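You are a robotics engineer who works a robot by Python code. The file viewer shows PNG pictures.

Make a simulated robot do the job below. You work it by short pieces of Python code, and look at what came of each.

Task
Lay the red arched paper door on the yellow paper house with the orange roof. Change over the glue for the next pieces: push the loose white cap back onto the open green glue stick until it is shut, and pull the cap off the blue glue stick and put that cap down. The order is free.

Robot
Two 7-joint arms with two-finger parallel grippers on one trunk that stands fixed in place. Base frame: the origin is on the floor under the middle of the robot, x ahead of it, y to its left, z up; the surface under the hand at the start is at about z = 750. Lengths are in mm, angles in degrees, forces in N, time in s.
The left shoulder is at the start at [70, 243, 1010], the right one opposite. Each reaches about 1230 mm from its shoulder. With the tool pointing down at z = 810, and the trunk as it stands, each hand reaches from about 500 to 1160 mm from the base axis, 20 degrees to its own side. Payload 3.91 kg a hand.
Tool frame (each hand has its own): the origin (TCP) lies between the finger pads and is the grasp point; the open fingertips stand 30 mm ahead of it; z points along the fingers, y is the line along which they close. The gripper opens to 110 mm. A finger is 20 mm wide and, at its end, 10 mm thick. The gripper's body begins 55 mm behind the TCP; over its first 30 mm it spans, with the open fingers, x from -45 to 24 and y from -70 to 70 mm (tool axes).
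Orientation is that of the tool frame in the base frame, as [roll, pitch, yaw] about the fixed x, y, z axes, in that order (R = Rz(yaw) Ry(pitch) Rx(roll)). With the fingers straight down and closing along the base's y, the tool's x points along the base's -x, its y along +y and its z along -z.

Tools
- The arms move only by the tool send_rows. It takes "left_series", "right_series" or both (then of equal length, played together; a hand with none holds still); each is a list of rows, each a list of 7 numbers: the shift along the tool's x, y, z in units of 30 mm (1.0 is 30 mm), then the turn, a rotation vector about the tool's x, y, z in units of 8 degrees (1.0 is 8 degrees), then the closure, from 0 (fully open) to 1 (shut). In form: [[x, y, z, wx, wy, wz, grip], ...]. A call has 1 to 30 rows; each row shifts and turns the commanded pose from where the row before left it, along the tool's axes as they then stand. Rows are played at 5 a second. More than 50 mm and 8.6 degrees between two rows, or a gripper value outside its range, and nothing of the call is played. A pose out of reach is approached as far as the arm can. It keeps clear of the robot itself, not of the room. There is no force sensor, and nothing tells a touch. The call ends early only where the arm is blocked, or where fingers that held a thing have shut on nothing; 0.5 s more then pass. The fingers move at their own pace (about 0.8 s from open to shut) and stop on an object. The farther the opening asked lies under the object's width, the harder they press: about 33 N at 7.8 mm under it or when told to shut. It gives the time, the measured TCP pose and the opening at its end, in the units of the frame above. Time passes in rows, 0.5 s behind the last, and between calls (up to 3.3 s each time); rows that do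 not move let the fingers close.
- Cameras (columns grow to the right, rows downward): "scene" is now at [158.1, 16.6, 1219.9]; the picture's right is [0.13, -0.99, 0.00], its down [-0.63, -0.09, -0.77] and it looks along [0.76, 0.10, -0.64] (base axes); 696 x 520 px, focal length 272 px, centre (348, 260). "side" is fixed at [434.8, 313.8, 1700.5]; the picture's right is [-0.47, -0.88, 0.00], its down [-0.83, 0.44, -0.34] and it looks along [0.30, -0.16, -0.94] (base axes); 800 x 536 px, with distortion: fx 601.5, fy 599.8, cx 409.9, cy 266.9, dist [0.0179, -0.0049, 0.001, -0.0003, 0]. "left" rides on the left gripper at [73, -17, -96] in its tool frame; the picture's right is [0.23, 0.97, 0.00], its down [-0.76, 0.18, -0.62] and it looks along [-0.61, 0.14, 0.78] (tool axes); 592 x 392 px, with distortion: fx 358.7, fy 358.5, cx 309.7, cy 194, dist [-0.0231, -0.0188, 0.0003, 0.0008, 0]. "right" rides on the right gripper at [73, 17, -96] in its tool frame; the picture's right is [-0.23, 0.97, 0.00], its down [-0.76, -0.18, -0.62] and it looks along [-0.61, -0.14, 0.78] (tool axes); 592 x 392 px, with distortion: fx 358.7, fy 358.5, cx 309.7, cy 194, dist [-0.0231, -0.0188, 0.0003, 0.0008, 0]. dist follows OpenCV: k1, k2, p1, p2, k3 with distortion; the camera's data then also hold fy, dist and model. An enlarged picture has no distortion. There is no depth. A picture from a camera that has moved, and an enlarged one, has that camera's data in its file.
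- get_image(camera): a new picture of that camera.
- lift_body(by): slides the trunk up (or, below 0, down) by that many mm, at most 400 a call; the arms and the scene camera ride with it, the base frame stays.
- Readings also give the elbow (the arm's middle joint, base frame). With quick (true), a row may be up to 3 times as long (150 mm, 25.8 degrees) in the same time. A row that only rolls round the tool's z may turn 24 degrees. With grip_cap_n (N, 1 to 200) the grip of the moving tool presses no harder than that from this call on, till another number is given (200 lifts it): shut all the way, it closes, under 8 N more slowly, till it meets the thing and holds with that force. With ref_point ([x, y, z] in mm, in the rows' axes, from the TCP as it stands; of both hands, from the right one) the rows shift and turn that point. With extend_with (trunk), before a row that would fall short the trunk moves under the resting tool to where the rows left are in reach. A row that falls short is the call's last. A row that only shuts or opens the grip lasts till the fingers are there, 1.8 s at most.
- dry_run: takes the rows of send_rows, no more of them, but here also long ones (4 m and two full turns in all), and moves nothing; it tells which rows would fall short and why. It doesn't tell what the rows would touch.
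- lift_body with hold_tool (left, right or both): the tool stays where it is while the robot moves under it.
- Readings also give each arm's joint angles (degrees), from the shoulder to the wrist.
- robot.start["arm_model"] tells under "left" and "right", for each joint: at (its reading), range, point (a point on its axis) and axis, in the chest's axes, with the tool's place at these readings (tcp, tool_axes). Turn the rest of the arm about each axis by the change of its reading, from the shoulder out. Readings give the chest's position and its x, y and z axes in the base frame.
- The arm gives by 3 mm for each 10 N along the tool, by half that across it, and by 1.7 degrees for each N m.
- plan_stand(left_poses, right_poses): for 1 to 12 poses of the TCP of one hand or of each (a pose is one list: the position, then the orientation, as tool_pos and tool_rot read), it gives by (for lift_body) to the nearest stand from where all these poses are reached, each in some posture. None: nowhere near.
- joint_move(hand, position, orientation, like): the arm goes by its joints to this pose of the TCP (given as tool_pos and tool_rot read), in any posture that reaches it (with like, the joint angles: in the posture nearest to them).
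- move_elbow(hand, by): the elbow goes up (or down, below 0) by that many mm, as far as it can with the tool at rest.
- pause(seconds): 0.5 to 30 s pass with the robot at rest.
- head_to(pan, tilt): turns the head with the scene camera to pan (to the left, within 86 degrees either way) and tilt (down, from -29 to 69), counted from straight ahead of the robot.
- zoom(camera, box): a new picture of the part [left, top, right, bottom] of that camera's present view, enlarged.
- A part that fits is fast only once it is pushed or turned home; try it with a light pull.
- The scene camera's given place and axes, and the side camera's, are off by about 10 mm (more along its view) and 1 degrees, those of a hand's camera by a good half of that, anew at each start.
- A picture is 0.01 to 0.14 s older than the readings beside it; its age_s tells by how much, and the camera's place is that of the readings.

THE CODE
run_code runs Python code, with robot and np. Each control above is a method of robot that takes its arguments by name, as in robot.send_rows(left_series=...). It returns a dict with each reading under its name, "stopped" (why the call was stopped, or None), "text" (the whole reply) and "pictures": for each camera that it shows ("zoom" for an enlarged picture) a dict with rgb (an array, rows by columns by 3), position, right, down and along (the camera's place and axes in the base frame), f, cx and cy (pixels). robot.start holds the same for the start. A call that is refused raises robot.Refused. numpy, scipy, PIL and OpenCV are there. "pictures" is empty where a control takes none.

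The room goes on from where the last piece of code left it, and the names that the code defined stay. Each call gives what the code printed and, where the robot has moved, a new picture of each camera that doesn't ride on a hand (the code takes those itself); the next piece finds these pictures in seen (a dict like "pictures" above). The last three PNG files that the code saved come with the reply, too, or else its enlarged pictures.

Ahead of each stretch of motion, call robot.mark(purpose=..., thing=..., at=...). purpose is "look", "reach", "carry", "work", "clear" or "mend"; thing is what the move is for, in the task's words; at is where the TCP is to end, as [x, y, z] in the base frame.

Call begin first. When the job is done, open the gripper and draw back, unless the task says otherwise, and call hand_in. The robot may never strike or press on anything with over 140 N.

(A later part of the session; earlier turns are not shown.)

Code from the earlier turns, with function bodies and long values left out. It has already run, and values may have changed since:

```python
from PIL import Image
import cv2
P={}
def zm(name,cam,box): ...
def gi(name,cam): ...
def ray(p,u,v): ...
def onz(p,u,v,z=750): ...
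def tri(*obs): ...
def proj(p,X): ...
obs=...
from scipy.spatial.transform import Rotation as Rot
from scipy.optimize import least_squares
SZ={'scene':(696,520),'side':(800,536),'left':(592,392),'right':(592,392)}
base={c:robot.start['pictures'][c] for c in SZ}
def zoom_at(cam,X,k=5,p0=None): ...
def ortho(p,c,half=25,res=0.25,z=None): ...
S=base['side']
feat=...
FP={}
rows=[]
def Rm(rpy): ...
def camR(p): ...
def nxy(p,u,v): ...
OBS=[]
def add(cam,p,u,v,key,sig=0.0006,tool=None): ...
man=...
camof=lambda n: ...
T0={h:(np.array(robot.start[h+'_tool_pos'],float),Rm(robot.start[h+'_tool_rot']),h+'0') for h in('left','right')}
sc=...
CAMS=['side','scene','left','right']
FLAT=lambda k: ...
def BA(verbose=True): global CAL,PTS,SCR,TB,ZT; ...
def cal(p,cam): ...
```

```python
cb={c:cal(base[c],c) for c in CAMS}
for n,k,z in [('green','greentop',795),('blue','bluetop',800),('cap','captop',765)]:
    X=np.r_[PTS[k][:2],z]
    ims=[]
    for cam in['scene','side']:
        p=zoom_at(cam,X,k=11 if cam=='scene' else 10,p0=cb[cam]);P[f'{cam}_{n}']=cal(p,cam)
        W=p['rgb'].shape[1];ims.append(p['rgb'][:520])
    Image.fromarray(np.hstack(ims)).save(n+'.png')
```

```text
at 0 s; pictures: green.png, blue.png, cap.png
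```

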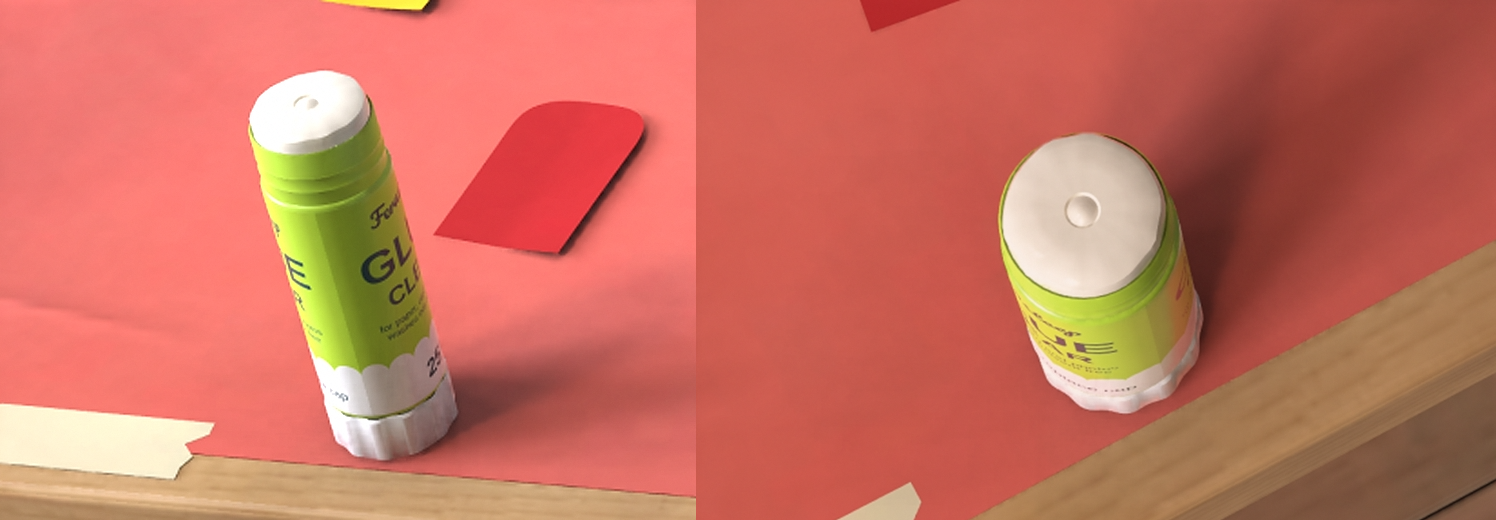

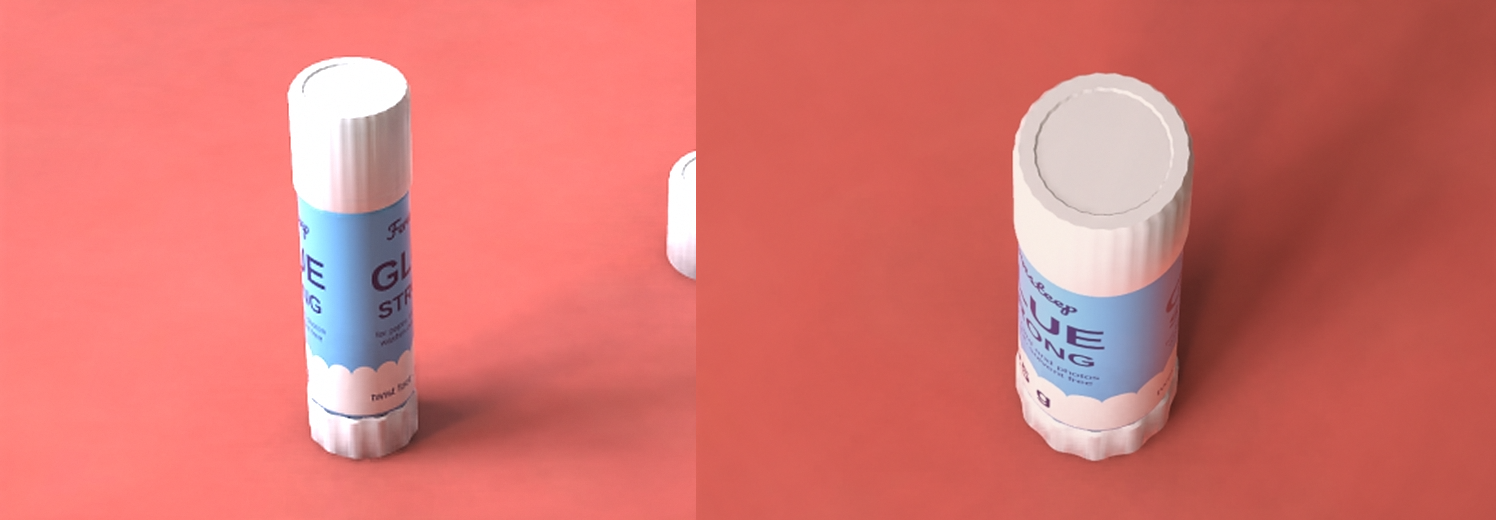

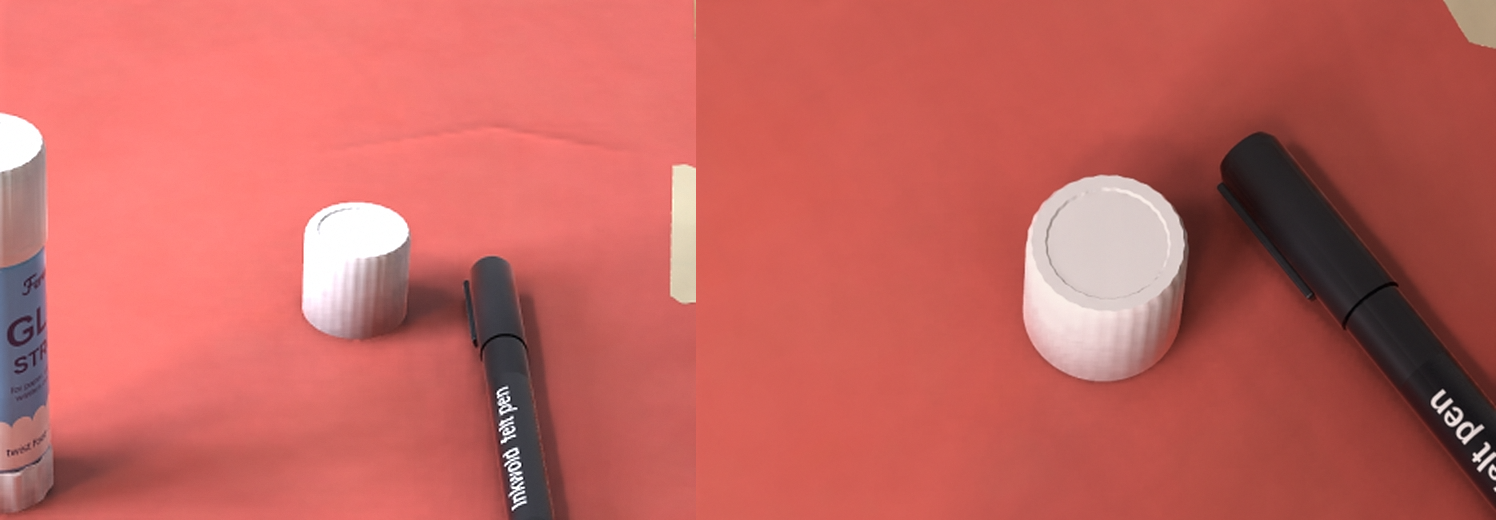

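```python
def circ(c,r,z,n=72):
    a=np.linspace(0,2*np.pi,n);return np.stack([c[0]+r*np.cos(a),c[1]+r*np.sin(a),np.full(n,z)],1)
def draw(p,curves,col=(0,0,255)):
    im=np.ascontiguousarray(p['rgb']).copy()
    for c in curves:
        uv=proj(p,c)-0.5;cv2.polylines(im,[np.round(uv*16).astype(np.int32)],False,col,1,cv2.LINE_AA,4)
    return im
G,_=tri((P['scene_green'],306,102),(P['side_green'],1083-696,209.5));print(G,_)
B,_=tri((P['scene_blue'],349,87.5),(P['side_blue'],1103.5-696,150.5));print(B,_)
C,_=tri((P['scene_cap'],357,230),(P['side_cap'],1108-696,243));print(C,_)
cv={'green':[circ(G,13,749.5),circ(G,13,823),circ(G,12,837)],'blue':[circ(B,13,749.5),circ(B,13.5,823),circ(B,13,B[2])],'cap':[circ(C,13.5,749.5),circ(C,13,C[2])]}
ims=[]
for n in cv:
    a=draw(P['scene_'+n],cv[n])[:520,200:520];b=draw(P['side_'+n],cv[n])[:520,270:540];ims.append(np.hstack([a,b]))
Image.fromarray(np.hstack(ims)).save('ov.png')
p=cal(P['z0'],'side');im=ortho(p,[760,325,749.5],half=140,res=0.28);Image.fromarray(im).save('ortho.png')
```

```text
[621.54 276.83 841.23] [0.1, 0.1]
[763.05 119.93 849.48] [0.1, 0.1]
[849.57  35.11 775.32] [0.2, 0.2]
at 0 s; pictures: ov.png, ortho.png
```

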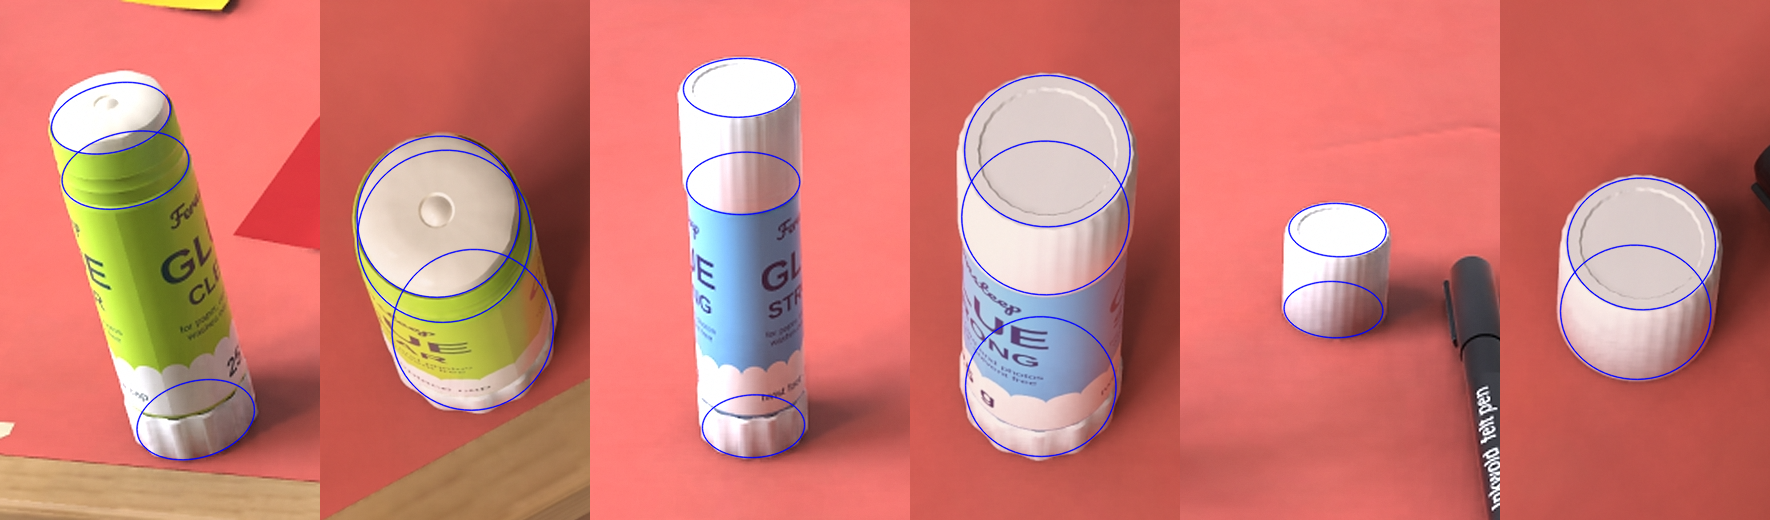

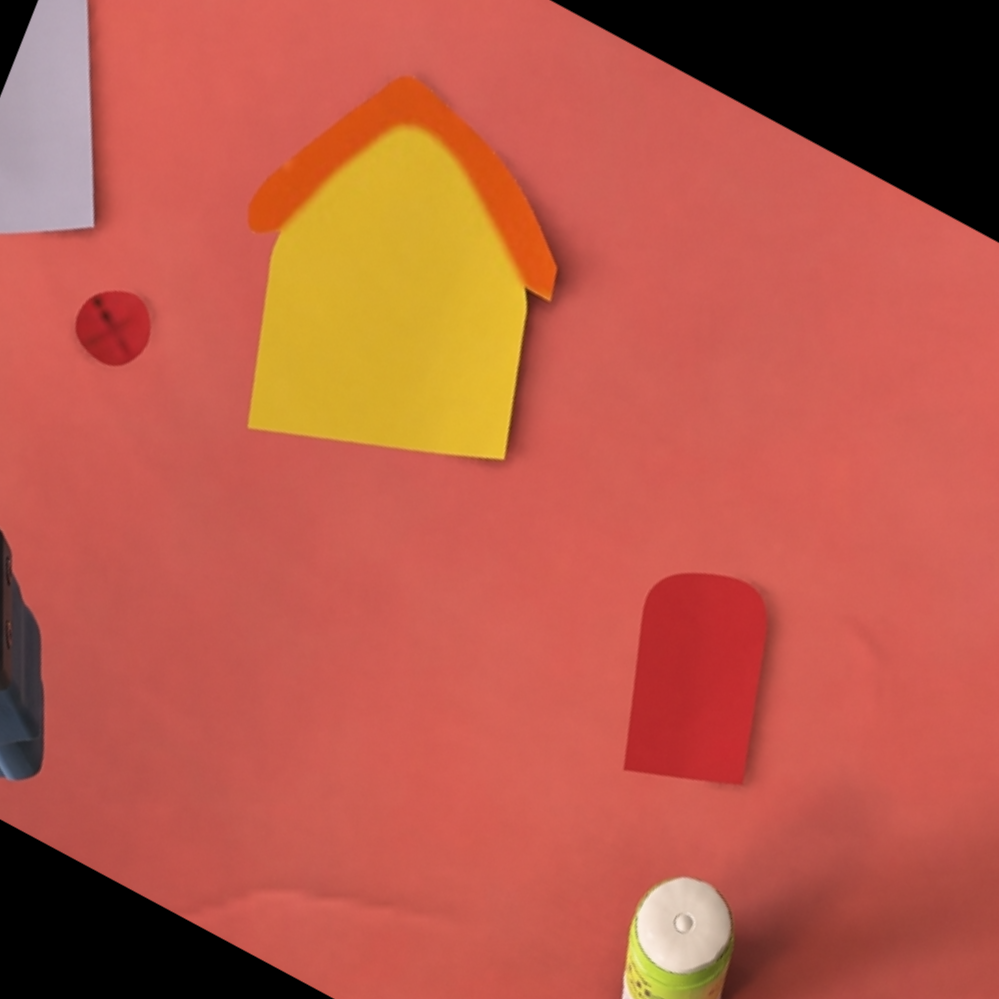

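```python
from scipy.spatial.transform import Slerp
RD=np.diag([-1.,1,-1])
def Rdown(yaw): return Rot.from_euler('z',yaw,degrees=True).as_matrix()@RD
def Rside(az,th,camtop=False):
    R=Rot.from_euler('z',az,degrees=True).as_matrix()@Rot.from_euler('y',-(90-th),degrees=True).as_matrix()@RD
    return R@np.diag([-1.,-1,1]) if camtop else R
def rpy(R): return Rot.from_matrix(R).as_euler('xyz',degrees=True)
CMD={h:[T0[h][0].copy(),T0[h][1].copy(),0.0] for h in('left','right')}
gw=lambda w:float(np.clip(1-w/110,0,1))
def path(start,pts,R=None,g=None,v=40,w=7.5,n=None,rr=(0,1),gr=(0,1),ease=True):
    p0,R0,g0=start;R=R0 if R is None else R;g=g0 if g is None else g
    cp=np.array([p0]+[np.array(q,float) for q in pts]);t=np.linspace(0,1,400)[:,None,None];c=np.repeat(cp[None],400,0)
    while c.shape[1]>1:c=c[:,:-1]*(1-t)+c[:,1:]*t
    c=c[:,0];L=np.r_[0,np.cumsum(np.linalg.norm(np.diff(c,axis=0),axis=1))];rv=Rot.from_matrix(R0.T@R).as_rotvec()
    def mk(n):
        u=np.arange(1,n+1)/n
        if ease:
            a=.3;s=np.where(u<a,u*u/(2*a),np.where(u>1-a,1-a-(1-u)**2/(2*a),u-a/2))/(1-a)
        else:s=u
        out=[]
        for si in s:
            p=np.array([np.interp(si*L[-1],L,c[:,k]) for k in range(3)])
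            fr=np.clip((si-rr[0])/(rr[1]-rr[0]),0,1);fg=np.clip((si-gr[0])/(gr[1]-gr[0]),0,1)
            out.append([p,R0@Rot.from_rotvec(rv*fr).as_matrix(),g0+(g-g0)*fg])
        return out
    if n: return mk(n)
    for n in range(2,90):
        o=mk(n);r=np.array(torows(start,o))
        if np.linalg.norm(r[:,:3],axis=1).max()*30<=v and np.linalg.norm(r[:,3:6],axis=1).max()*8<=w: return o
def torows(start,poses):
    p,R,_=start;rows=[]
    for q,Q,g in poses:
        rows.append([float(a) for a in np.r_[R.T@(q-p)/30,np.degrees(Rot.from_matrix(R.T@Q).as_rotvec())/8,g]]);p,R=q,Q
    return rows
LAST=robot.start
def rep(r,hs=('left','right')):
    for h in hs:
        e=np.degrees(Rot.from_matrix(Rm(r[h+'_tool_rot'])@CMD[h][1].T).as_rotvec())
        print(h,'t',r['time'],'pos',r[h+'_tool_pos'],'err',np.array(r[h+'_tool_pos'])-CMD[h][0],'rot',r[h+'_tool_rot'],'rerr',e,'w',r[h+'_width'],'q',r[h+'_joint angles'],'stopped',r['stopped'])
def go(left=None,right=None,**kw):
    global LAST
    a={};d={h:list(x) for h,x in(('left',left),('right',right)) if x};n=max(len(x) for x in d.values())
    for h,x in d.items():
        x+= [x[-1]]*(n-len(x));a[h+'_series']=torows(CMD[h],x)
    r=robot.send_rows(**a,**kw);LAST=r
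    for h,x in d.items():CMD[h]=[x[-1][0].copy(),x[-1][1].copy(),x[-1][2]]
    rep(r,list(d))
    if r['stopped']:print(r['text'])
    return r
def dry(h,poses):
    r=robot.dry_run(**{h+'_series':torows(CMD[h],[[np.array(p,float),R,0.5] for p,R in poses])});print(r['text']);return r
def hold(c,R,z=790,back=14): return np.r_[c[:2],z]-R[:,2]*back
for az,th,top in[(-75,38,False),(-90,38,False),(-60,38,False),(-90,15,True)]:
    R=Rside(az,th,top);print('---',az,th,top)
    dry('left',[([709,270,830],Rdown(-7)),([709,270,779],Rdown(-7)),([807,356,781],Rdown(-7)),([790,370,850],Rdown(-20 if not top else 10)),(hold(G,R,back=80),R),(hold(G,R),R),(hold(G,R,back=80),R),(hold(B,R,back=80),R),(hold(B,R),R)])
for yw in (0,20,40):
    print('--- right',yw)
    dry('right',[([849.6,35,790],Rdown(yw)),([849.6,35,910],Rdown(yw)),([621.5,277,900],Rdown(yw)),([621.5,277,855],Rdown(yw)),([763,120,900],Rdown(yw)),([763,120,855],Rdown(yw))])
```

```text
--- -75 38 False
every row is in reach
--- -90 38 False
every row is in reach
--- -60 38 False
every row is in reach
--- -90 15 True
every row is in reach
--- right 0
every row is in reach
--- right 20
every row is in reach
--- right 40
every row is in reach
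at 0 s; pictures: scene, side
```

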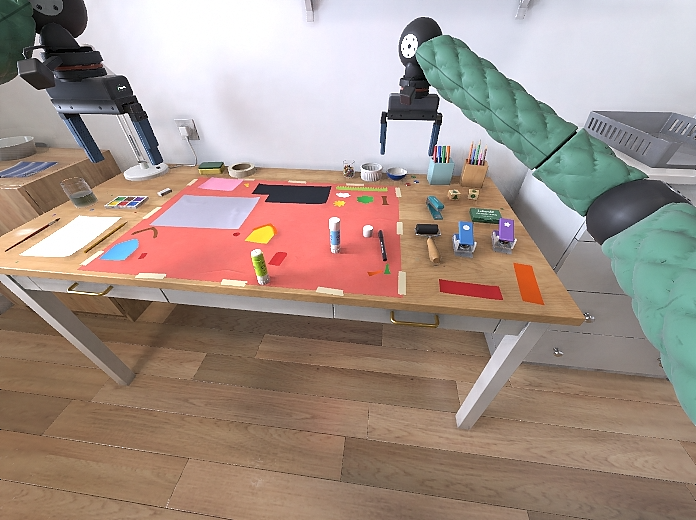

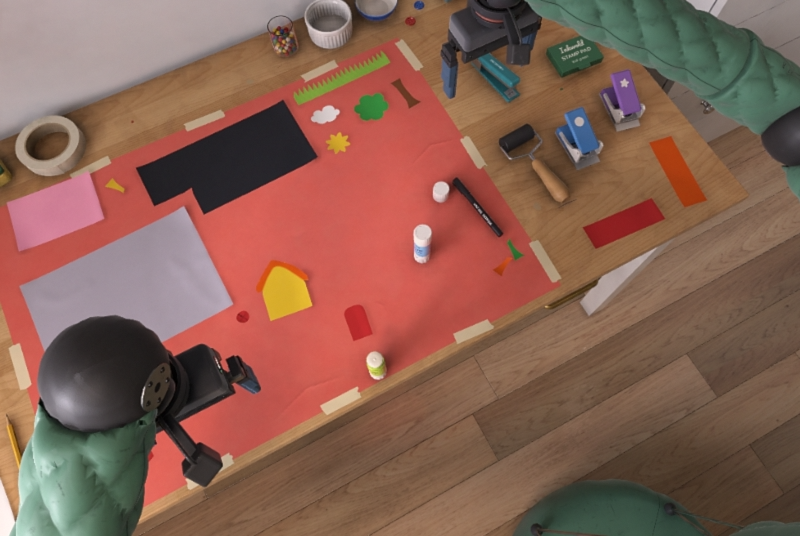

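```python
D=np.array([709.5,270.2,749.5])
robot.mark(purpose="reach",thing="red arched paper door",at=[709.5,270.2,779.5])
r=go(left=path(CMD['left'],[[690,315,990],[709.5,270.2,900],[709.5,270.2,797]],Rdown(-7),gw(44),v=42,rr=(0,.8),gr=(0,.8)))
def hp(name,h):
    z=robot.get_image(camera=h);p=z['pictures'][h];P[name]=p
    print(h,'cam in tool',Rm(LAST[h+'_tool_rot']).T@(p['position']-np.array(LAST[h+'_tool_pos'])))
    Image.fromarray(p['rgb']).save(name+'.png');return cal(p,h)
pl=hp('L1','left')
print(r['text'])
```

```text
left t 3.9 pos [708.1, 267.7, 797.4] err [-1.4 -2.5  0.4] rot [179.9, 0.0, 173.3] rerr [ 0.1  -0.01  0.3 ] w 42.9 q [79.0, 55.4, -78.1, 114.1, 84.9, -95.0, 51.0] stopped None
left cam in tool [ 71.84 -16.53 -95.73]
time: 3.9
left_tool_pos: [708.1, 267.7, 797.4]
left_tool_rot: [179.9, 0.0, 173.3]
left_width: 42.9
left_joint angles: [79.0, 55.4, -78.1, 114.1, 84.9, -95.0, 51.0]
left_elbow: [401.5, 668.4, 954.3]
right_tool_pos: [889.8, -51.0, 1009.5]
right_tool_rot: [-179.8, -0.1, 180.0]
right_width: 109.8
right_joint angles: [86.6, 20.5, -61.5, 78.4, 80.1, -115.7, 54.7]
right_elbow: [588.1, -397.9, 995.9]
left joints allow a turn about the tool's z of: [220.0, -120.0]
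trunk travel left (down, up): [-455.0, 485.0]
chest position: [11.5, 1.9, 1008.5]
chest axes: [[0.9999, 0.0, -0.0107], [0.0, 1.0, -0.002], [0.0107, 0.002, 0.9999]]
head pan, tilt: [7.6, 39.2]
at 4 s; pictures: scene, side, L1.png
```

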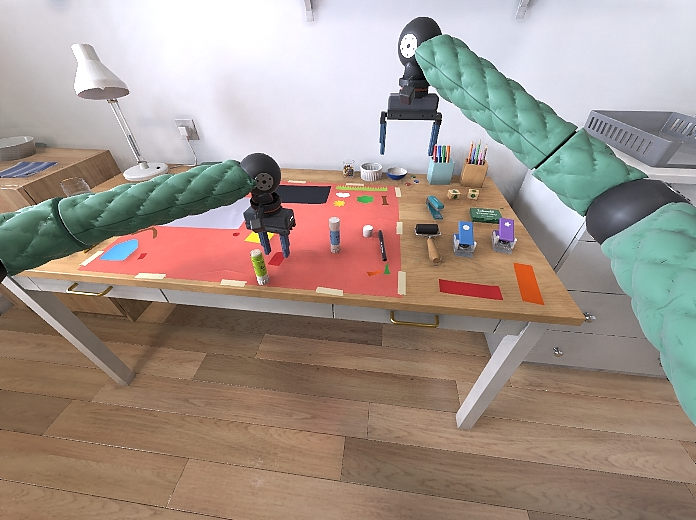

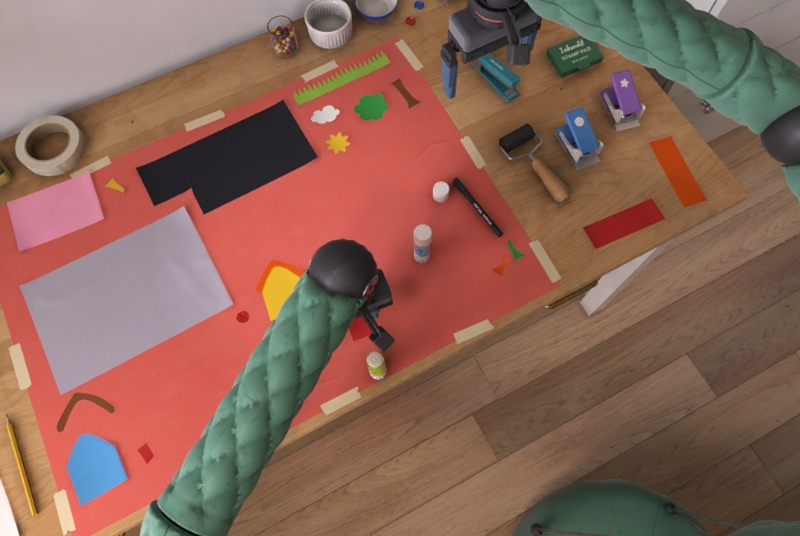

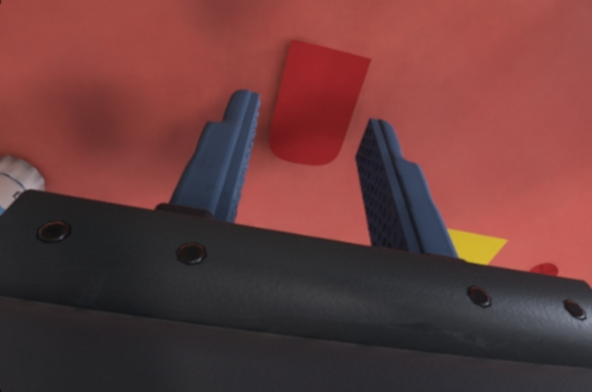

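```python
p=zm('L1z','left',[200,25,430,178]);print(p['position'],P['L1']['position'],camR(p))
q=zm('sc_1z','scene',[236,222,316,282]);print(q['position'],camR(q)-camR(base['scene']))
pr=robot.get_image(camera='right')['pictures']['right'];print(pr['position'],base['right']['position'])
```

```text
[634.8 259.5 893.1] [634.8 259.5 893.1] [[-0.11  0.78  0.62]
 [ 0.99  0.09  0.07]
 [ 0.    0.62 -0.78]]
[ 159.5   15.3 1219.8] [[ 0. -0. -0.]
 [ 0.  0.  0.]
 [-0.  0. -0.]]
[ 818.4  -33.9 1103.9] [ 818.2  -34.1 1104.2]
at 4 s; pictures: L1z.png, sc_1z.png
```

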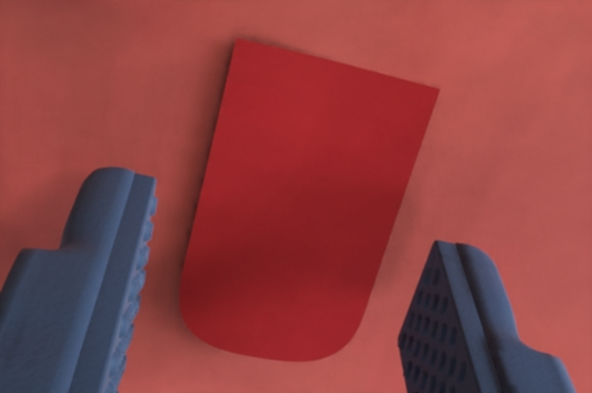

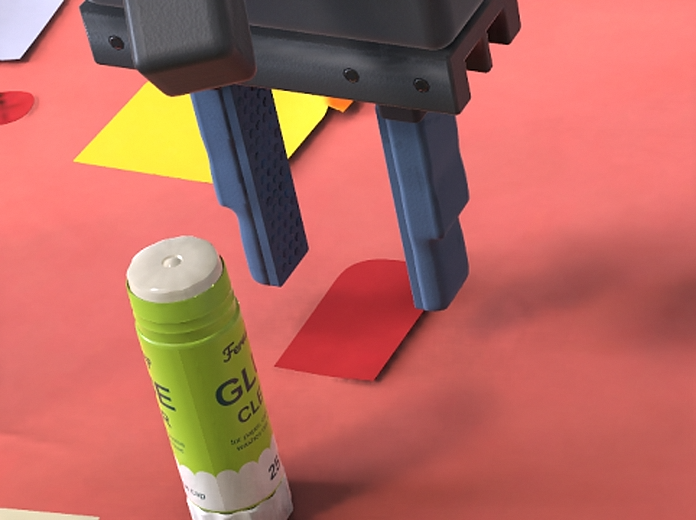

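```python
NOM={'left':np.array([73,-17,-96.]),'right':np.array([73,17,-96.])}
ST={}  # station -> (pos,R,sigpos,sigrot)
def tool_station(name,h,r,p):
    R=Rm(r[h+'_tool_rot']);ST[name]=((np.array(r[h+'_tool_pos'])+p['position']-R@NOM[h])/2,R,0.6,0.08)
def cam_station(name,p,s=0.8,sr=0.08): ST[name]=(np.array(p['position'],float),camR(p),s,sr)
for h in('left','right'): tool_station(h+'0',h,robot.start,base[h])
cam_station('scene0',base['scene']);cam_station('side0',base['side'],0.01,0.001)
MN={h:(NOM[h],T0[h][1].T@camR(base[h])) for h in NOM};MN['side']=MN['scene']=(np.zeros(3),np.eye(3))
O2=[dict(cam=o['cam'],st=o['cam']+'0',xy=o['xy'],key=o['key'],sig=o['sig'],on=o['tool'][2] if o['tool'] else None) for o in OBS if o['key'] not in('greentop','bluetop','captop')]
def add2(cam,st,p,u,v,key,sig=0.0005,on=None): O2.append(dict(cam=cam,st=st,xy=nxy(p,u,v),key=key,sig=sig,on=on))
for k,n,a,b in[('greentop','green',(306,102),(387,209.5)),('bluetop','blue',(349,87.5),(407.5,150.5)),('captop','cap',(357,230),(412,243))]:
    add2('scene','scene0',P['scene_'+n],*a,k,0.0004);add2('side','side0',P['side_'+n],*b,k,0.0003)
rv=lambda a:cv2.Rodrigues(np.radians(a))[0]
def BA2(show=()):
    global MC,SP,PTS,ZT,SCR
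    keys=sorted({o['key'] for o in O2 if o['on'] is None});sts=list(ST);n0=30+6*len(sts)
    x0=np.r_[np.zeros(24),SCR,ZT,np.zeros(6*len(sts)),np.ravel([PTS[k] for k in keys])]
    def unpack(x):
        M={c:(MN[c][0]+MN[c][1]@x[6*i:6*i+3],MN[c][1]@rv(x[6*i+3:6*i+6])) for i,c in enumerate(CAMS)}
        d=x[30:n0].reshape(-1,6);S_={s:(ST[s][0]+d[i,:3],rv(d[i,3:])@ST[s][1]) for i,s in enumerate(sts)}
        return M,S_,dict(zip(keys,x[n0:].reshape(-1,3))),d
    def res(x,det=False):
        M,S_,pts,d=unpack(x);xs,zs,y1,y2,fw=x[24:29];r=[]
        for o in O2:
            k=o['key']
            if o['on'] is None:X=pts[k]
            else:
                l=np.array([xs,[-y2,-y1,y1,y2][int(k[1])],zs]) if isinstance(k,str) else np.array([k[0]*fw/10,k[1],k[2]])
                X=S_[o['on']][0]+S_[o['on']][1]@l
            p,R=S_[o['st']];t,Q=M[o['cam']];c=Q.T@(R.T@(X-p)-t);r.append((c[:2]/c[2]-o['xy'])/o['sig'])
        if det:return r
        r=list(np.ravel(r))
        for i,c in enumerate(CAMS):
            s=1 if i<2 else .55;r+=list(x[6*i:6*i+3]/(np.array([6,6,10])*s))+list(x[6*i+3:6*i+6]/(0.7*s))
        for i,s in enumerate(sts): r+=list(d[i,:3]/ST[s][2])+list(d[i,3:]/ST[s][3])
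        r+=[(pts[k][2]-x[29])/0.4 for k in keys if FLAT(k)]+[(fw-10)/.5]
        return np.array(r)
    s=least_squares(res,x0,loss='soft_l1',f_scale=2,max_nfev=15);x=s.x;MC,SP,pp,d=unpack(x);PTS.update(pp);ZT=x[29];SCR=x[24:29]
    print('cost',round(s.cost,1),len(O2),'ZT',round(ZT,2),'scr',SCR)
    for k in show: print(k,PTS[k] if k in PTS else (SP[k][0],rpy(SP[k][1]),d[sts.index(k)]))
    for o,r in zip(O2,res(x,True)):
        if np.abs(r).max()>2.2: print('  big',o['cam'],o['st'],o['key'],r)
def cal2(p,cam,st):
    q=dict(p);P0,R0=SP[st] if isinstance(st,str) else st;t,Q=MC[cam];q['position']=P0+R0@t;q['right'],q['down'],q['along']=(R0@Q).T;return q
tool_station('left1','left',LAST,P['L1']);cam_station('scene1',P['sc_1z'])
w=42.9/2
for u,v,k,on in[(439.5,89.5,'doorBL',None),(235,38,'doorBR',None),(156,177,(10,-w,30),'left1'),(435,239,(10,w,30),'left1'),(397,340,(-10,w,30),'left1')]: add2('left','left1',P['L1z'],u,v,k,0.002 if on else 0.001,on)
add2('left','left1',P['L1'],508.5,239.5,'houseBL',0.003)
for u,v,k,on in[(274,366,'doorBL',None),(375.5,380.5,'doorBR',None),(73,161,'houseBL',None),(172.5,261,'greentop',None),(116,42,'s3','left1'),(351,75,'s1','left1'),(422,85,'s0','left1'),(280,287,(10,w,30),'left1'),(309,249,(-10,w,30),'left1')]: add2('scene','scene1',P['sc_1z'],u,v,k,0.0005,on)
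BA2(['doorBL','doorBR','houseBL','houseBR','greentop','bluetop','captop','left1','left0','right0','scene1'])
pl=cal2(P['L1z'],'left','left1')
for u,v,z in[(439.5,89.5,0),(368,300,0),(235,38,1.3),(184,270,1.3),(272,360,0.3)]:
    X=onz(pl,u,v,ZT+z);print(X,SP['left1'][1].T@(X-SP['left1'][0]))
print(MC['left'][0],MC['right'][0])
```

```text
cost 1159.2 106 ZT 749.47 scr [ 23.32 -62.52  24.77  45.24   9.68]
doorBL [684.31 290.12 749.51]
doorBR [679.86 257.1  750.75]
houseBL [780.24 395.51 749.46]
houseBR [770.75 323.72 751.75]
greentop [621.46 276.92 841.21]
bluetop [763.04 120.17 849.8 ]
captop [849.48  35.46 776.9 ]
left1 (array([708.87, 268.  , 797.37]), array([179.86,   0.05, 173.26]), array([ 0.16,  0.13,  0.1 ,  0.04, -0.06, -0.04]))
left0 (array([ 615.83,  476.41, 1069.92]), array([-179.84,   -0.31, -179.89]), array([-0.23,  0.16,  0.03, -0.16,  0.21,  0.11]))
right0 (array([ 890.44,  -51.22, 1009.2 ]), array([-179.98,    0.03, -179.97]), array([-0.01, -0.03,  0.14,  0.08, -0.03,  0.03]))
scene1 (array([ 159.53,   15.26, 1219.8 ]), array([-129.69,   -0.11,  -82.67]), array([ 0.03, -0.04,  0.  , -0.07, -0.11, -0.25]))
  big side side0 ball [-4.04  1.99]
  big left left0 ball [  3.9  -10.06]
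  big side side0 houseBL [-3.73  1.74]
  big left left0 houseBL [  3.12 -10.37]
  big side side0 greyc [-4.61  1.37]
  big left left0 greyc [  4.27 -10.78]
  big side side0 tape1 [-1.23  4.57]
  big scene scene0 tape1 [ 4.27 -2.56]
  big side side0 tape1.b [-0.03  3.6 ]
  big scene scene0 tape1.b [ 4.14 -3.4 ]
  big side side0 tape2 [2.58 1.7 ]
  big scene scene0 tape2 [ 2.62 -5.96]
  big side side0 tape2.b [3.43 2.16]
  big scene scene0 tape2.b [ 2.64 -8.15]
  big side side0 tape3 [5.2  0.55]
  big scene scene0 tape3 [-1.32 -9.75]
  big side side0 tape4 [ 1.44 -4.22]
  big scene scene0 tape4 [-6.42 -0.69]
  big right right0 tape4 [-0.75 -2.77]
  big side side0 tape5 [ 0.55 -3.97]
  big scene scene0 tape5 [-9.59  1.7 ]
  big side side0 trunk [ 1.84 -3.62]
  big scene scene0 trunk [-7.64  1.6 ]
  big side side0 trunk.b [ 0.62 -3.58]
  big scene scene0 trunk.b [-7.64  1.22]
  big scene scene0 sun [-4.88  1.6 ]
  big right right0 sun [ 2.39 -0.15]
  big side side0 grassR [-0.19 -4.46]
  big scene scene0 grassR [-9.04  2.59]
  big side side0 pinkc [-8.64 -0.9 ]
  big scene scene0 pinkc [-3.96  4.45]
  big side side0 blackc [-4.85 -1.82]
  big scene scene0 blackc [-3.86  3.5 ]
  big side side0 greyc2 [-11.87   0.59]
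  big scene scene0 greyc2 [-4.48  5.  ]
  big side side0 tape6 [-4.36  5.76]
  big scene scene0 tape6 [ 2.97 -0.14]
  big side side0 doorBL [-0.08  2.86]
  big scene scene0 doorBL [ 3.04 -2.63]
  big left left0 doorBL [ -0.25 -22.57]
  big side side0 doorBR [0.64 2.96]
  big scene scene0 doorBR [ 2.2  -2.88]
  big left left0 doorBR [ -1.6  -22.17]
  big left left0 (10, -55, 30) [-0.45  8.39]
  big left left0 (-10, -55, 30) [0.19 8.  ]
  big left left0 (10, 55, 30) [1.69 5.06]
  big left left0 (-10, 55, 30) [1.69 5.21]
  big right right0 (10, 55, 30) [ 2.79 -2.09]
  big right right0 (-10, 55, 30) [ 2.66 -0.46]
  big scene scene0 (10, -55, 30) [-7.64  0.22]
  big scene scene0 s3 [-1.73  5.8 ]
  big scene scene0 s2 [-2.86  5.85]
  big scene scene0 s1 [-6.34  5.5 ]
  big scene scene0 s0 [-7.1   5.98]
  big scene scene0 (10, 55, 30) [ 3.48 -3.4 ]
  big scene scene0 (-10, 55, 30) [ 3.38 -1.48]
  big scene scene0 s3 [8.72 0.02]
  big scene scene0 s2 [ 8.2  -0.36]
  big scene scene0 s1 [ 7.74 -0.7 ]
  big scene scene0 s0 [ 6.78 -1.05]
  big side side0 s3 [ 3.16 -5.65]
  big side side0 s2 [ 3.04 -5.62]
  big side side0 s0 [ 2.58 -5.4 ]
  big side side0 s1 [-4.14  5.06]
  big left left0 s0 [ 0.07 37.96]
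  big left left0 s1 [-0.44 34.76]
  big left left0 s2 [-2.38 28.65]
  big left left0 s3 [-1.65 26.84]
  big right right0 s0 [-7.02  0.82]
  big right right0 s1 [-3.38  0.12]
  big right right0 s2 [ 6.02 -1.72]
  big right right0 s3 [12.36 -2.6 ]
  big scene scene0 greentop [ 7.04 -5.1 ]
  big side side0 greentop [1.34 5.33]
  big scene scene0 bluetop [-1.5  -3.77]
  big side side0 bluetop [ 2.63 -2.16]
  big scene scene0 captop [-5.63 -6.25]
  big side side0 captop [ 2.06 -4.65]
  big left left1 doorBL [1.77 6.28]
  big left left1 doorBR [-0.06  7.85]
  big left left1 (10, -21.45, 30) [2.43 7.76]
  big left left1 (10, 21.45, 30) [-0.53  5.63]
  big left left1 (-10, 21.45, 30) [-0.4   4.89]
  big scene scene1 greentop [ 2.26 -2.92]
  big scene scene1 s3 [3.27 1.77]
[683.47 289.68 749.47] [27.81 18.44 47.92]
[722.97 285.04 749.47] [-11.96  18.46  47.96]
[678.82 257.03 750.77] [ 28.6  -14.53  46.54]
[719.57 250.96 750.77] [-12.58 -15.78  46.58]
[738.28 268.72 749.77] [-29.08   4.05  47.64]
[ 72.28 -17.04 -96.67] [ 73.23  17.17 -96.29]
at 4 s; pictures: none, as the robot has not moved
```

```python
_ls=least_squares
import scipy.optimize as so
def least_squares(f,x0,**k):
    s=so.least_squares(f,x0,method='lm',max_nfev=3000)
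    return so.least_squares(f,s.x,loss='soft_l1',f_scale=2,x_scale='jac',max_nfev=8)
BA2(['doorBL','doorBR','houseBL','houseBR','greentop','bluetop','captop','left1','left0','right0','scene1'])
pl=cal2(P['L1z'],'left','left1')
for u,v,z in[(439.5,89.5,0),(368,300,0),(235,38,1.3),(184,270,1.3),(272,360,0.3)]:
    X=onz(pl,u,v,ZT+z);print(X,SP['left1'][1].T@(X-SP['left1'][0]))
print(MC['left'][0],MC['right'][0])
```

```text
cost 35.7 106 ZT 749.99 scr [ 22.66 -62.81  25.04  45.65   9.64]
doorBL [684.23 289.93 750.09]
doorBR [679.91 256.75 751.16]
houseBL [779.47 395.2  750.  ]
houseBR [770.27 323.5  752.23]
greentop [621.78 276.5  841.23]
bluetop [763.32 120.   849.47]
captop [849.53  35.47 775.54]
left1 (array([708.57, 267.78, 797.46]), array([179.89,  -0.02, 173.3 ]), array([-0.13, -0.08,  0.19,  0.01,  0.02, -0.  ]))
left0 (array([ 616.82,  475.76, 1069.03]), array([-179.94,   -0.07, -179.96]), array([ 0.76, -0.49, -0.86, -0.06, -0.03,  0.04]))
right0 (array([ 889.78,  -50.47, 1009.54]), array([-179.95,   -0.01, -179.99]), array([-0.67,  0.71,  0.48,  0.05,  0.01,  0.01]))
scene1 (array([ 159.61,   15.46, 1219.68]), array([-129.78,   -0.05,  -82.43]), array([ 0.11,  0.16, -0.12, -0.01, -0.01, -0.  ]))
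  big left left1 (10, -21.45, 30) [3.05 0.11]
[684.29 290.   749.99] [26.69 19.14 47.51]
[723.86 285.35 749.99] [-13.15  19.14  47.5 ]
[679.85 256.76 751.29] [ 27.22 -14.38  46.15]
[720.74 250.91 751.29] [-14.07 -15.43  46.13]
[739.15 268.94 750.29] [-30.25   4.62  47.16]
[  67.98  -16.83 -100.72] [ 74.36  17.98 -97.61]
at 4 s; pictures: none, as the robot has not moved
```

```python
CMD['left'][0]=SP['left1'][0].copy();CMD['left'][1]=SP['left1'][1].copy()
CMD['right'][0]=SP['right0'][0].copy();CMD['right'][1]=SP['right0'][1].copy()
tgt=CMD['left'][0]+CMD['left'][1]@np.array([-0.5,2.1,0]);tgt[2]=779.0
robot.mark(purpose="reach",thing="red arched paper door",at=[float(a) for a in tgt])
r=go(left=path(CMD['left'],[tgt+[0,0,10],tgt],Rdown(-7),n=5))
def look(name,h,box):
    p=zm(name,h,box);R=Rm(LAST[h+'_tool_rot']);print(h,'tcp by cam',p['position']-R@NOM[h]);return p
look('L2z','left',[200,35,430,188]);zm('sc_2z','scene',[246,232,310,280])
```

```text
left t 5.2 pos [711.6, 270.6, 780.3] err [2.29 0.79 1.3 ] rot [-180.0, -0.1, 172.7] rerr [ 0.01  0.1  -0.3 ] w 43.1 q [77.9, 55.6, -78.4, 113.7, 83.8, -94.0, 49.9] stopped None
left tcp by cam [711.9  269.61 778.67]
at 5 s; pictures: scene, side, L2z.png, sc_2z.png
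```

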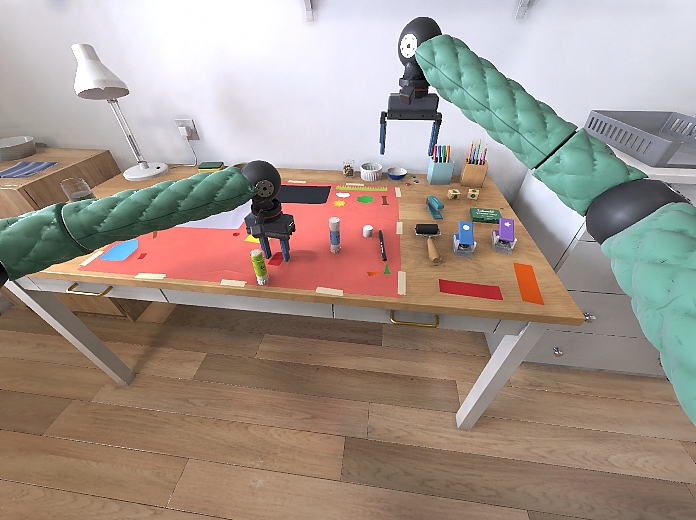

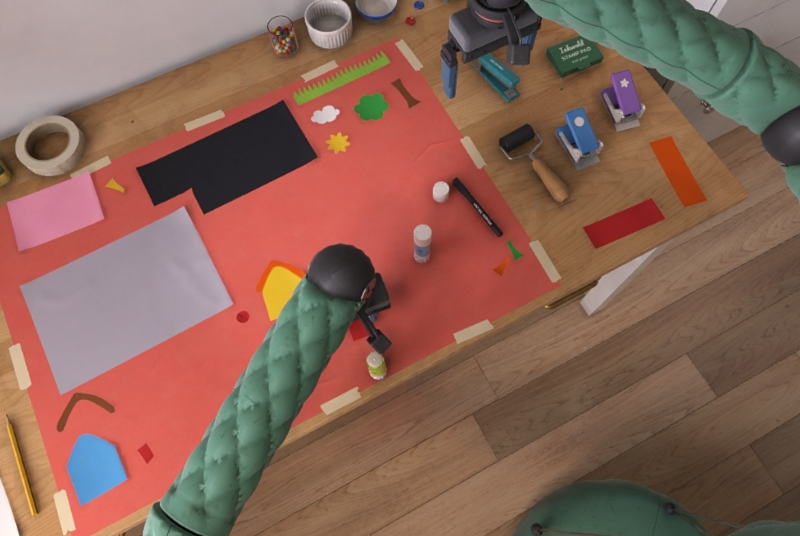

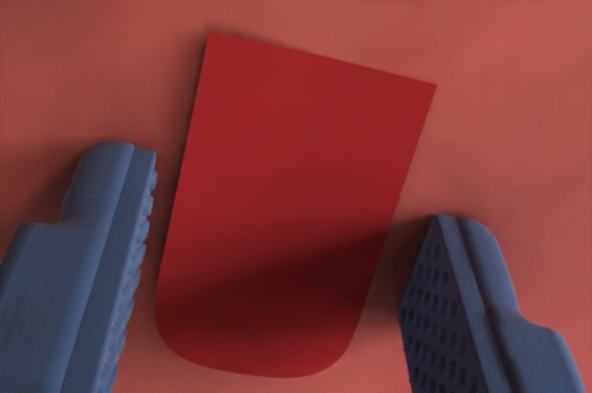

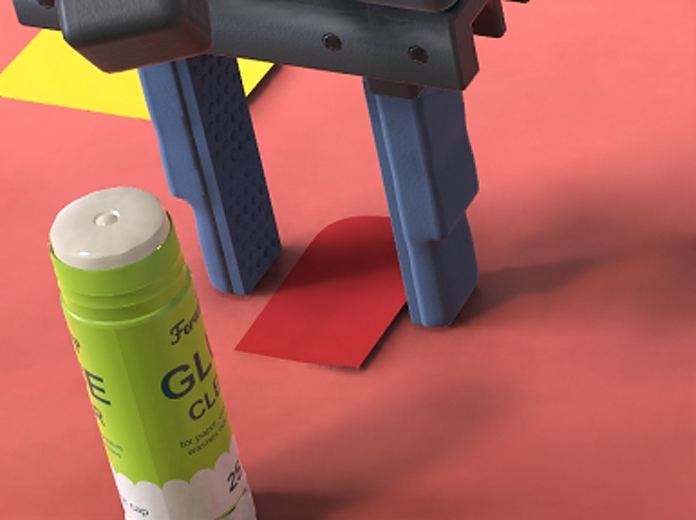

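```python
tool_station('left2','left',LAST,P['L2z']);cam_station('scene2',P['sc_2z'])
w=43/2
for u,v,k,on in[(437,85.5,'doorBL',None),(208.5,30.5,'doorBR',None)]: add2('left','left2',P['L2z'],u,v,k,0.001,on)
for u,v,k,on in[(233.5,349.5,'doorBL',None),(359.5,367.5,'doorBR',None),(107,218,'greentop',None),(332,42,'s1','left2'),(417,54.5,'s0','left2'),(246,296,(10,w,30),'left2'),(282,248,(-10,w,30),'left2')]: add2('scene','scene2',P['sc_2z'],u,v,k,0.0004,on)
BA2(['doorBL','doorBR','left1','left2'])
for k in['doorBL','doorBR']:print(SP['left2'][1].T@(PTS[k]-SP['left2'][0]))
zm('sc_2zz','scene',[260,250,294,270])
```

```text
cost 40.5 115 ZT 749.51 scr [ 22.65 -62.8   25.07  45.69   9.66]
doorBL [684.72 289.78 749.58]
doorBR [680.35 256.58 750.65]
left1 (array([708.97, 267.61, 797.11]), array([179.89,  -0.01, 173.29]), array([ 0.27, -0.25, -0.16,  0.01,  0.01, -0.01]))
left2 (array([710.99, 270.55, 780.26]), array([180.  ,  -0.14, 172.73]), array([-0.76,  0.45,  0.78,  0.01,  0.04,  0.03]))
  big left left1 (10, -21.45, 30) [3.12 0.03]
[28.41 15.74 30.75]
[ 28.56 -17.74  29.68]
at 5 s; pictures: sc_2zz.png
```

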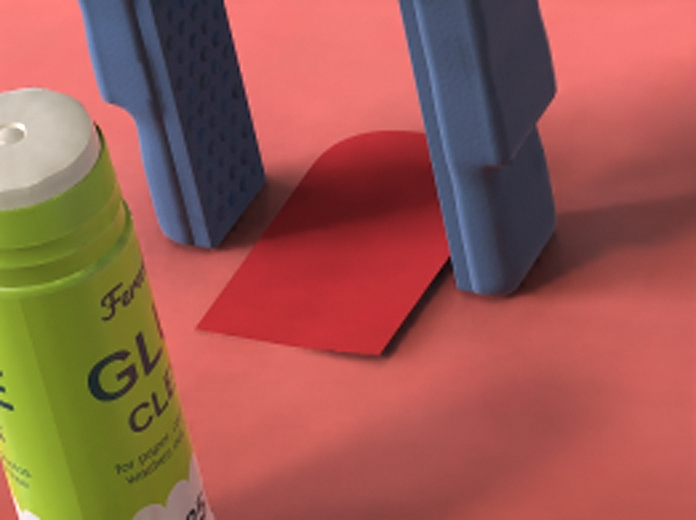

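```python
p0,R0,g0=CMD['left'];t=p0+[0,0,-0.6]
robot.mark(purpose="reach",thing="red arched paper door",at=[float(a) for a in t])
r=go(left=[[t,R0,gw(38)],[t,R0,gw(30)],[t,R0,gw(30)],[t,R0,gw(30)]],grip_cap_n=10)
look('L3z','left',[200,35,430,188]);zm('sc_3z','scene',[260,250,294,270])
```

```text
left t 6.8 pos [709.1, 271.9, 781.1] err [-0.21  2.09  2.7 ] rot [-180.0, 0.0, 172.7] rerr [-0.   0.  -0.3] w 28.9 q [77.8, 55.7, -78.4, 113.8, 83.8, -93.9, 49.9] stopped None
left tcp by cam [710.57 270.79 780.6 ]
at 7 s; pictures: scene, side, L3z.png, sc_3z.png
```

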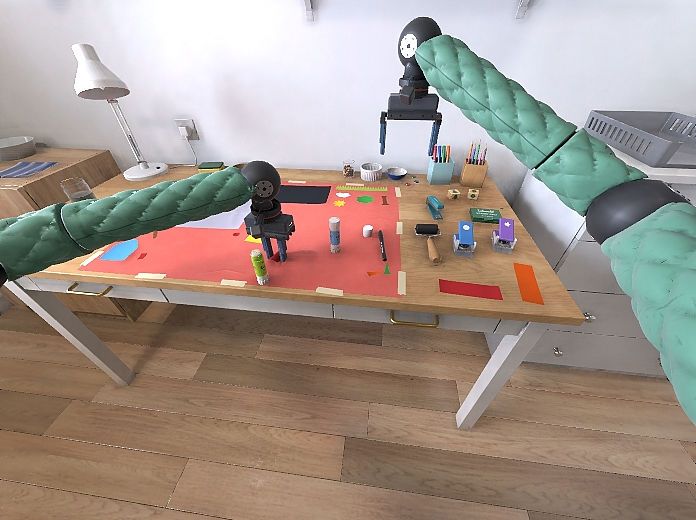

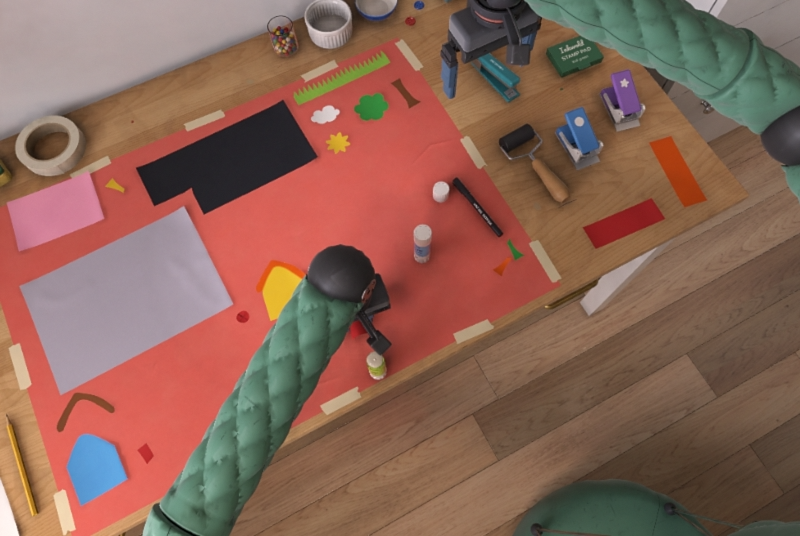

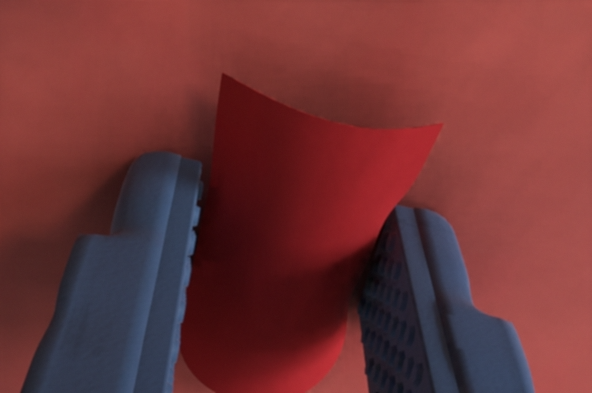

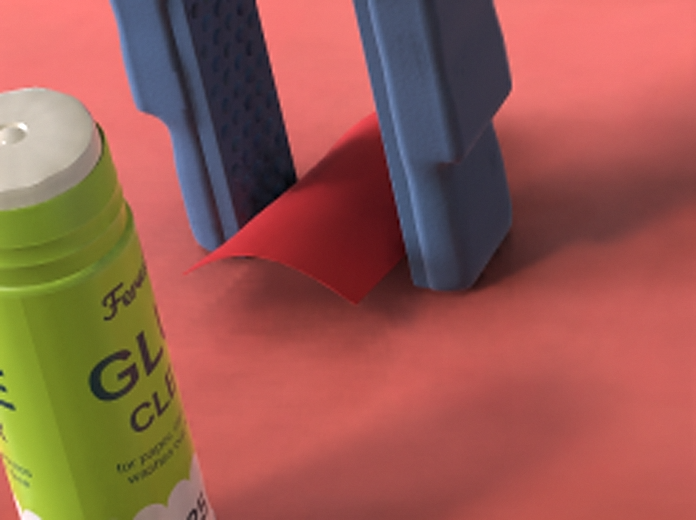

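```python
robot.mark(purpose="carry",thing="red arched paper door",at=[807.5,355.5,781.5])
p0,R0,g0=CMD['left']
r=go(left=path(CMD['left'],[p0+[0,0,14],p0+[4,3.5,20]],n=6))
look('L4z','left',[190,45,440,211]);zm('sc_4z','scene',[256,238,298,270])
```

```text
left t 8.3 pos [711.1, 274.8, 801.0] err [-2.21  1.49  2.6 ] rot [-179.9, -0.1, 172.7] rerr [-0.09  0.11 -0.3 ] w 29.1 q [78.8, 55.8, -77.4, 113.6, 85.1, -95.3, 49.5] stopped None
left tcp by cam [711.78 274.44 800.64]
at 8 s; pictures: scene, side, L4z.png, sc_4z.png
```

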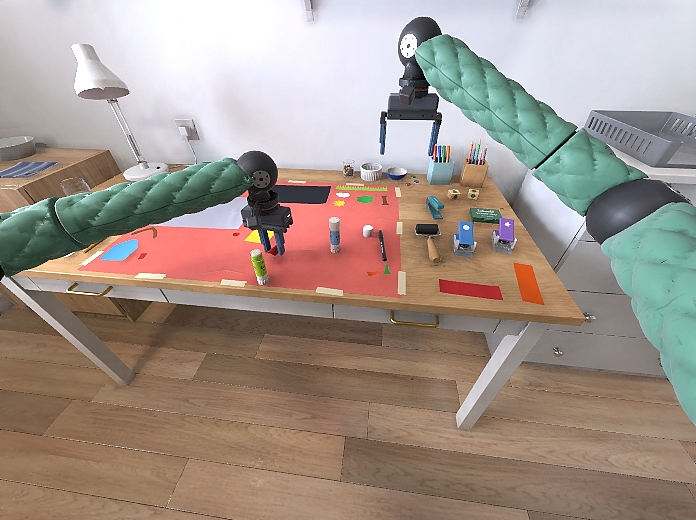

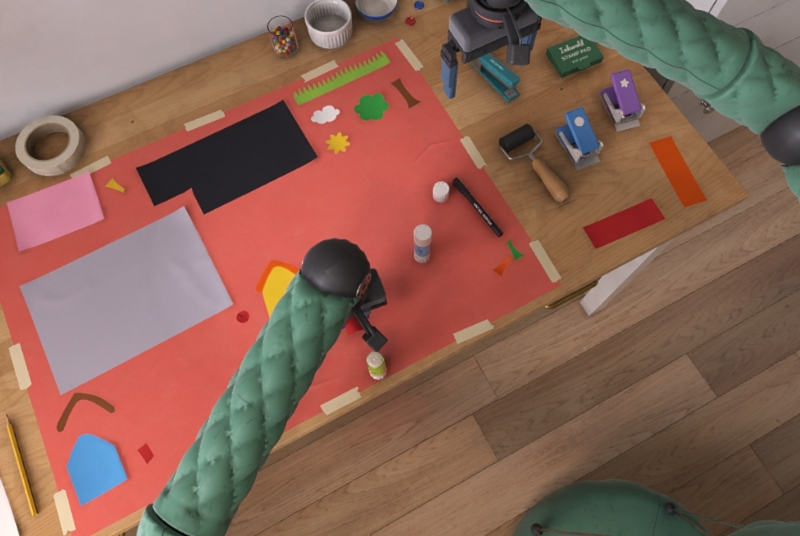

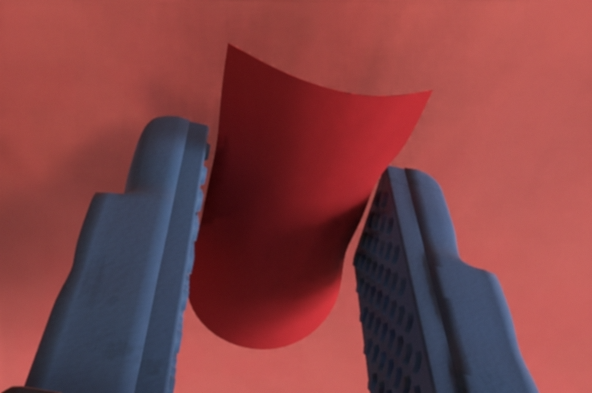

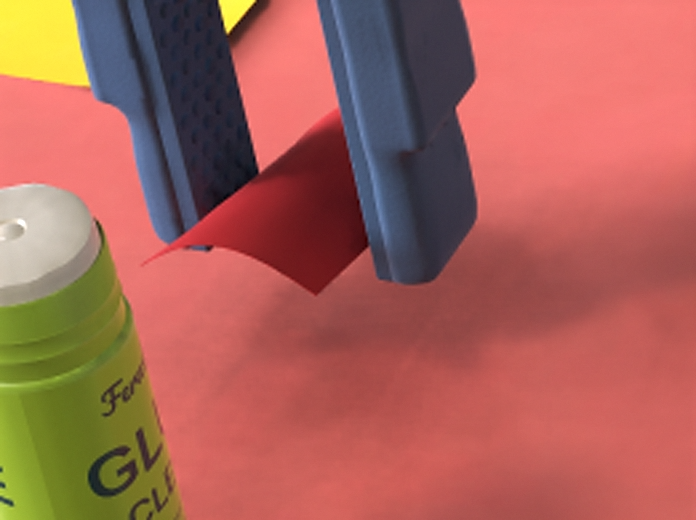

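```python
def now(h,p):
    R=Rm(LAST[h+'_tool_rot']);return ((np.array(LAST[h+'_tool_pos'])+p['position']-R@NOM[h])/2,R)
def scn(p): return cal2(p,'scene',(np.array(p['position'],float),camR(p)))
def sdn(p): return cal2(p,'side','side0')
s=now('left',P['L4z']);a=cal2(P['L4z'],'left',s);b=scn(P['sc_4z'])
for u,v in[((433,90),(140,266)),((228,43),(316,295))]:
    X,e=tri((a,*u),(b,*v));print(X,e,s[1].T@(X-s[0]))
hb=(PTS['houseBL']+PTS['houseBR'])/2;e=PTS['houseBL']-PTS['houseBR'];hy=np.degrees(np.arctan2(-e[0],e[1]));print(hb,hy)
up=np.array([np.cos(np.radians(hy)),np.sin(np.radians(hy)),0]);HT=hb+up*(27.5+4.5);HT[2]=781.3;print(HT)
CMD['left'][0]=s[0];CMD['left'][1]=s[1]
robot.mark(purpose="carry",thing="red arched paper door",at=[float(a) for a in HT])
r=go(left=path(CMD['left'],[s[0]+[25,22,12],HT+[-5,-4,35],HT+[0,0,10]],Rdown(hy),v=16))
look('L5z','left',[150,20,480,238]);zm('sc_5z','scene',[236,212,290,252])
```

```text
[686.67 293.58 780.96] [0.1, 0.1] [26.95 15.69 19.88]
[683.14 263.12 780.57] [0.1, 0.1] [ 26.58 -14.97  20.33]
[775.39 359.2  750.65] -7.336477621325386
[807.13 355.11 781.3 ]
left t 11.1 pos [810.4, 355.4, 789.3] err [ 3.27  0.29 -2.  ] rot [-179.9, -0.1, 172.7] rerr [-0.09  0.11  0.04] w 29.1 q [79.1, 54.7, -77.4, 98.2, 83.9, -94.2, 35.2] stopped None
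left tcp by cam [810.18 354.24 788.84]
at 11 s; pictures: scene, side, L5z.png, sc_5z.png
```

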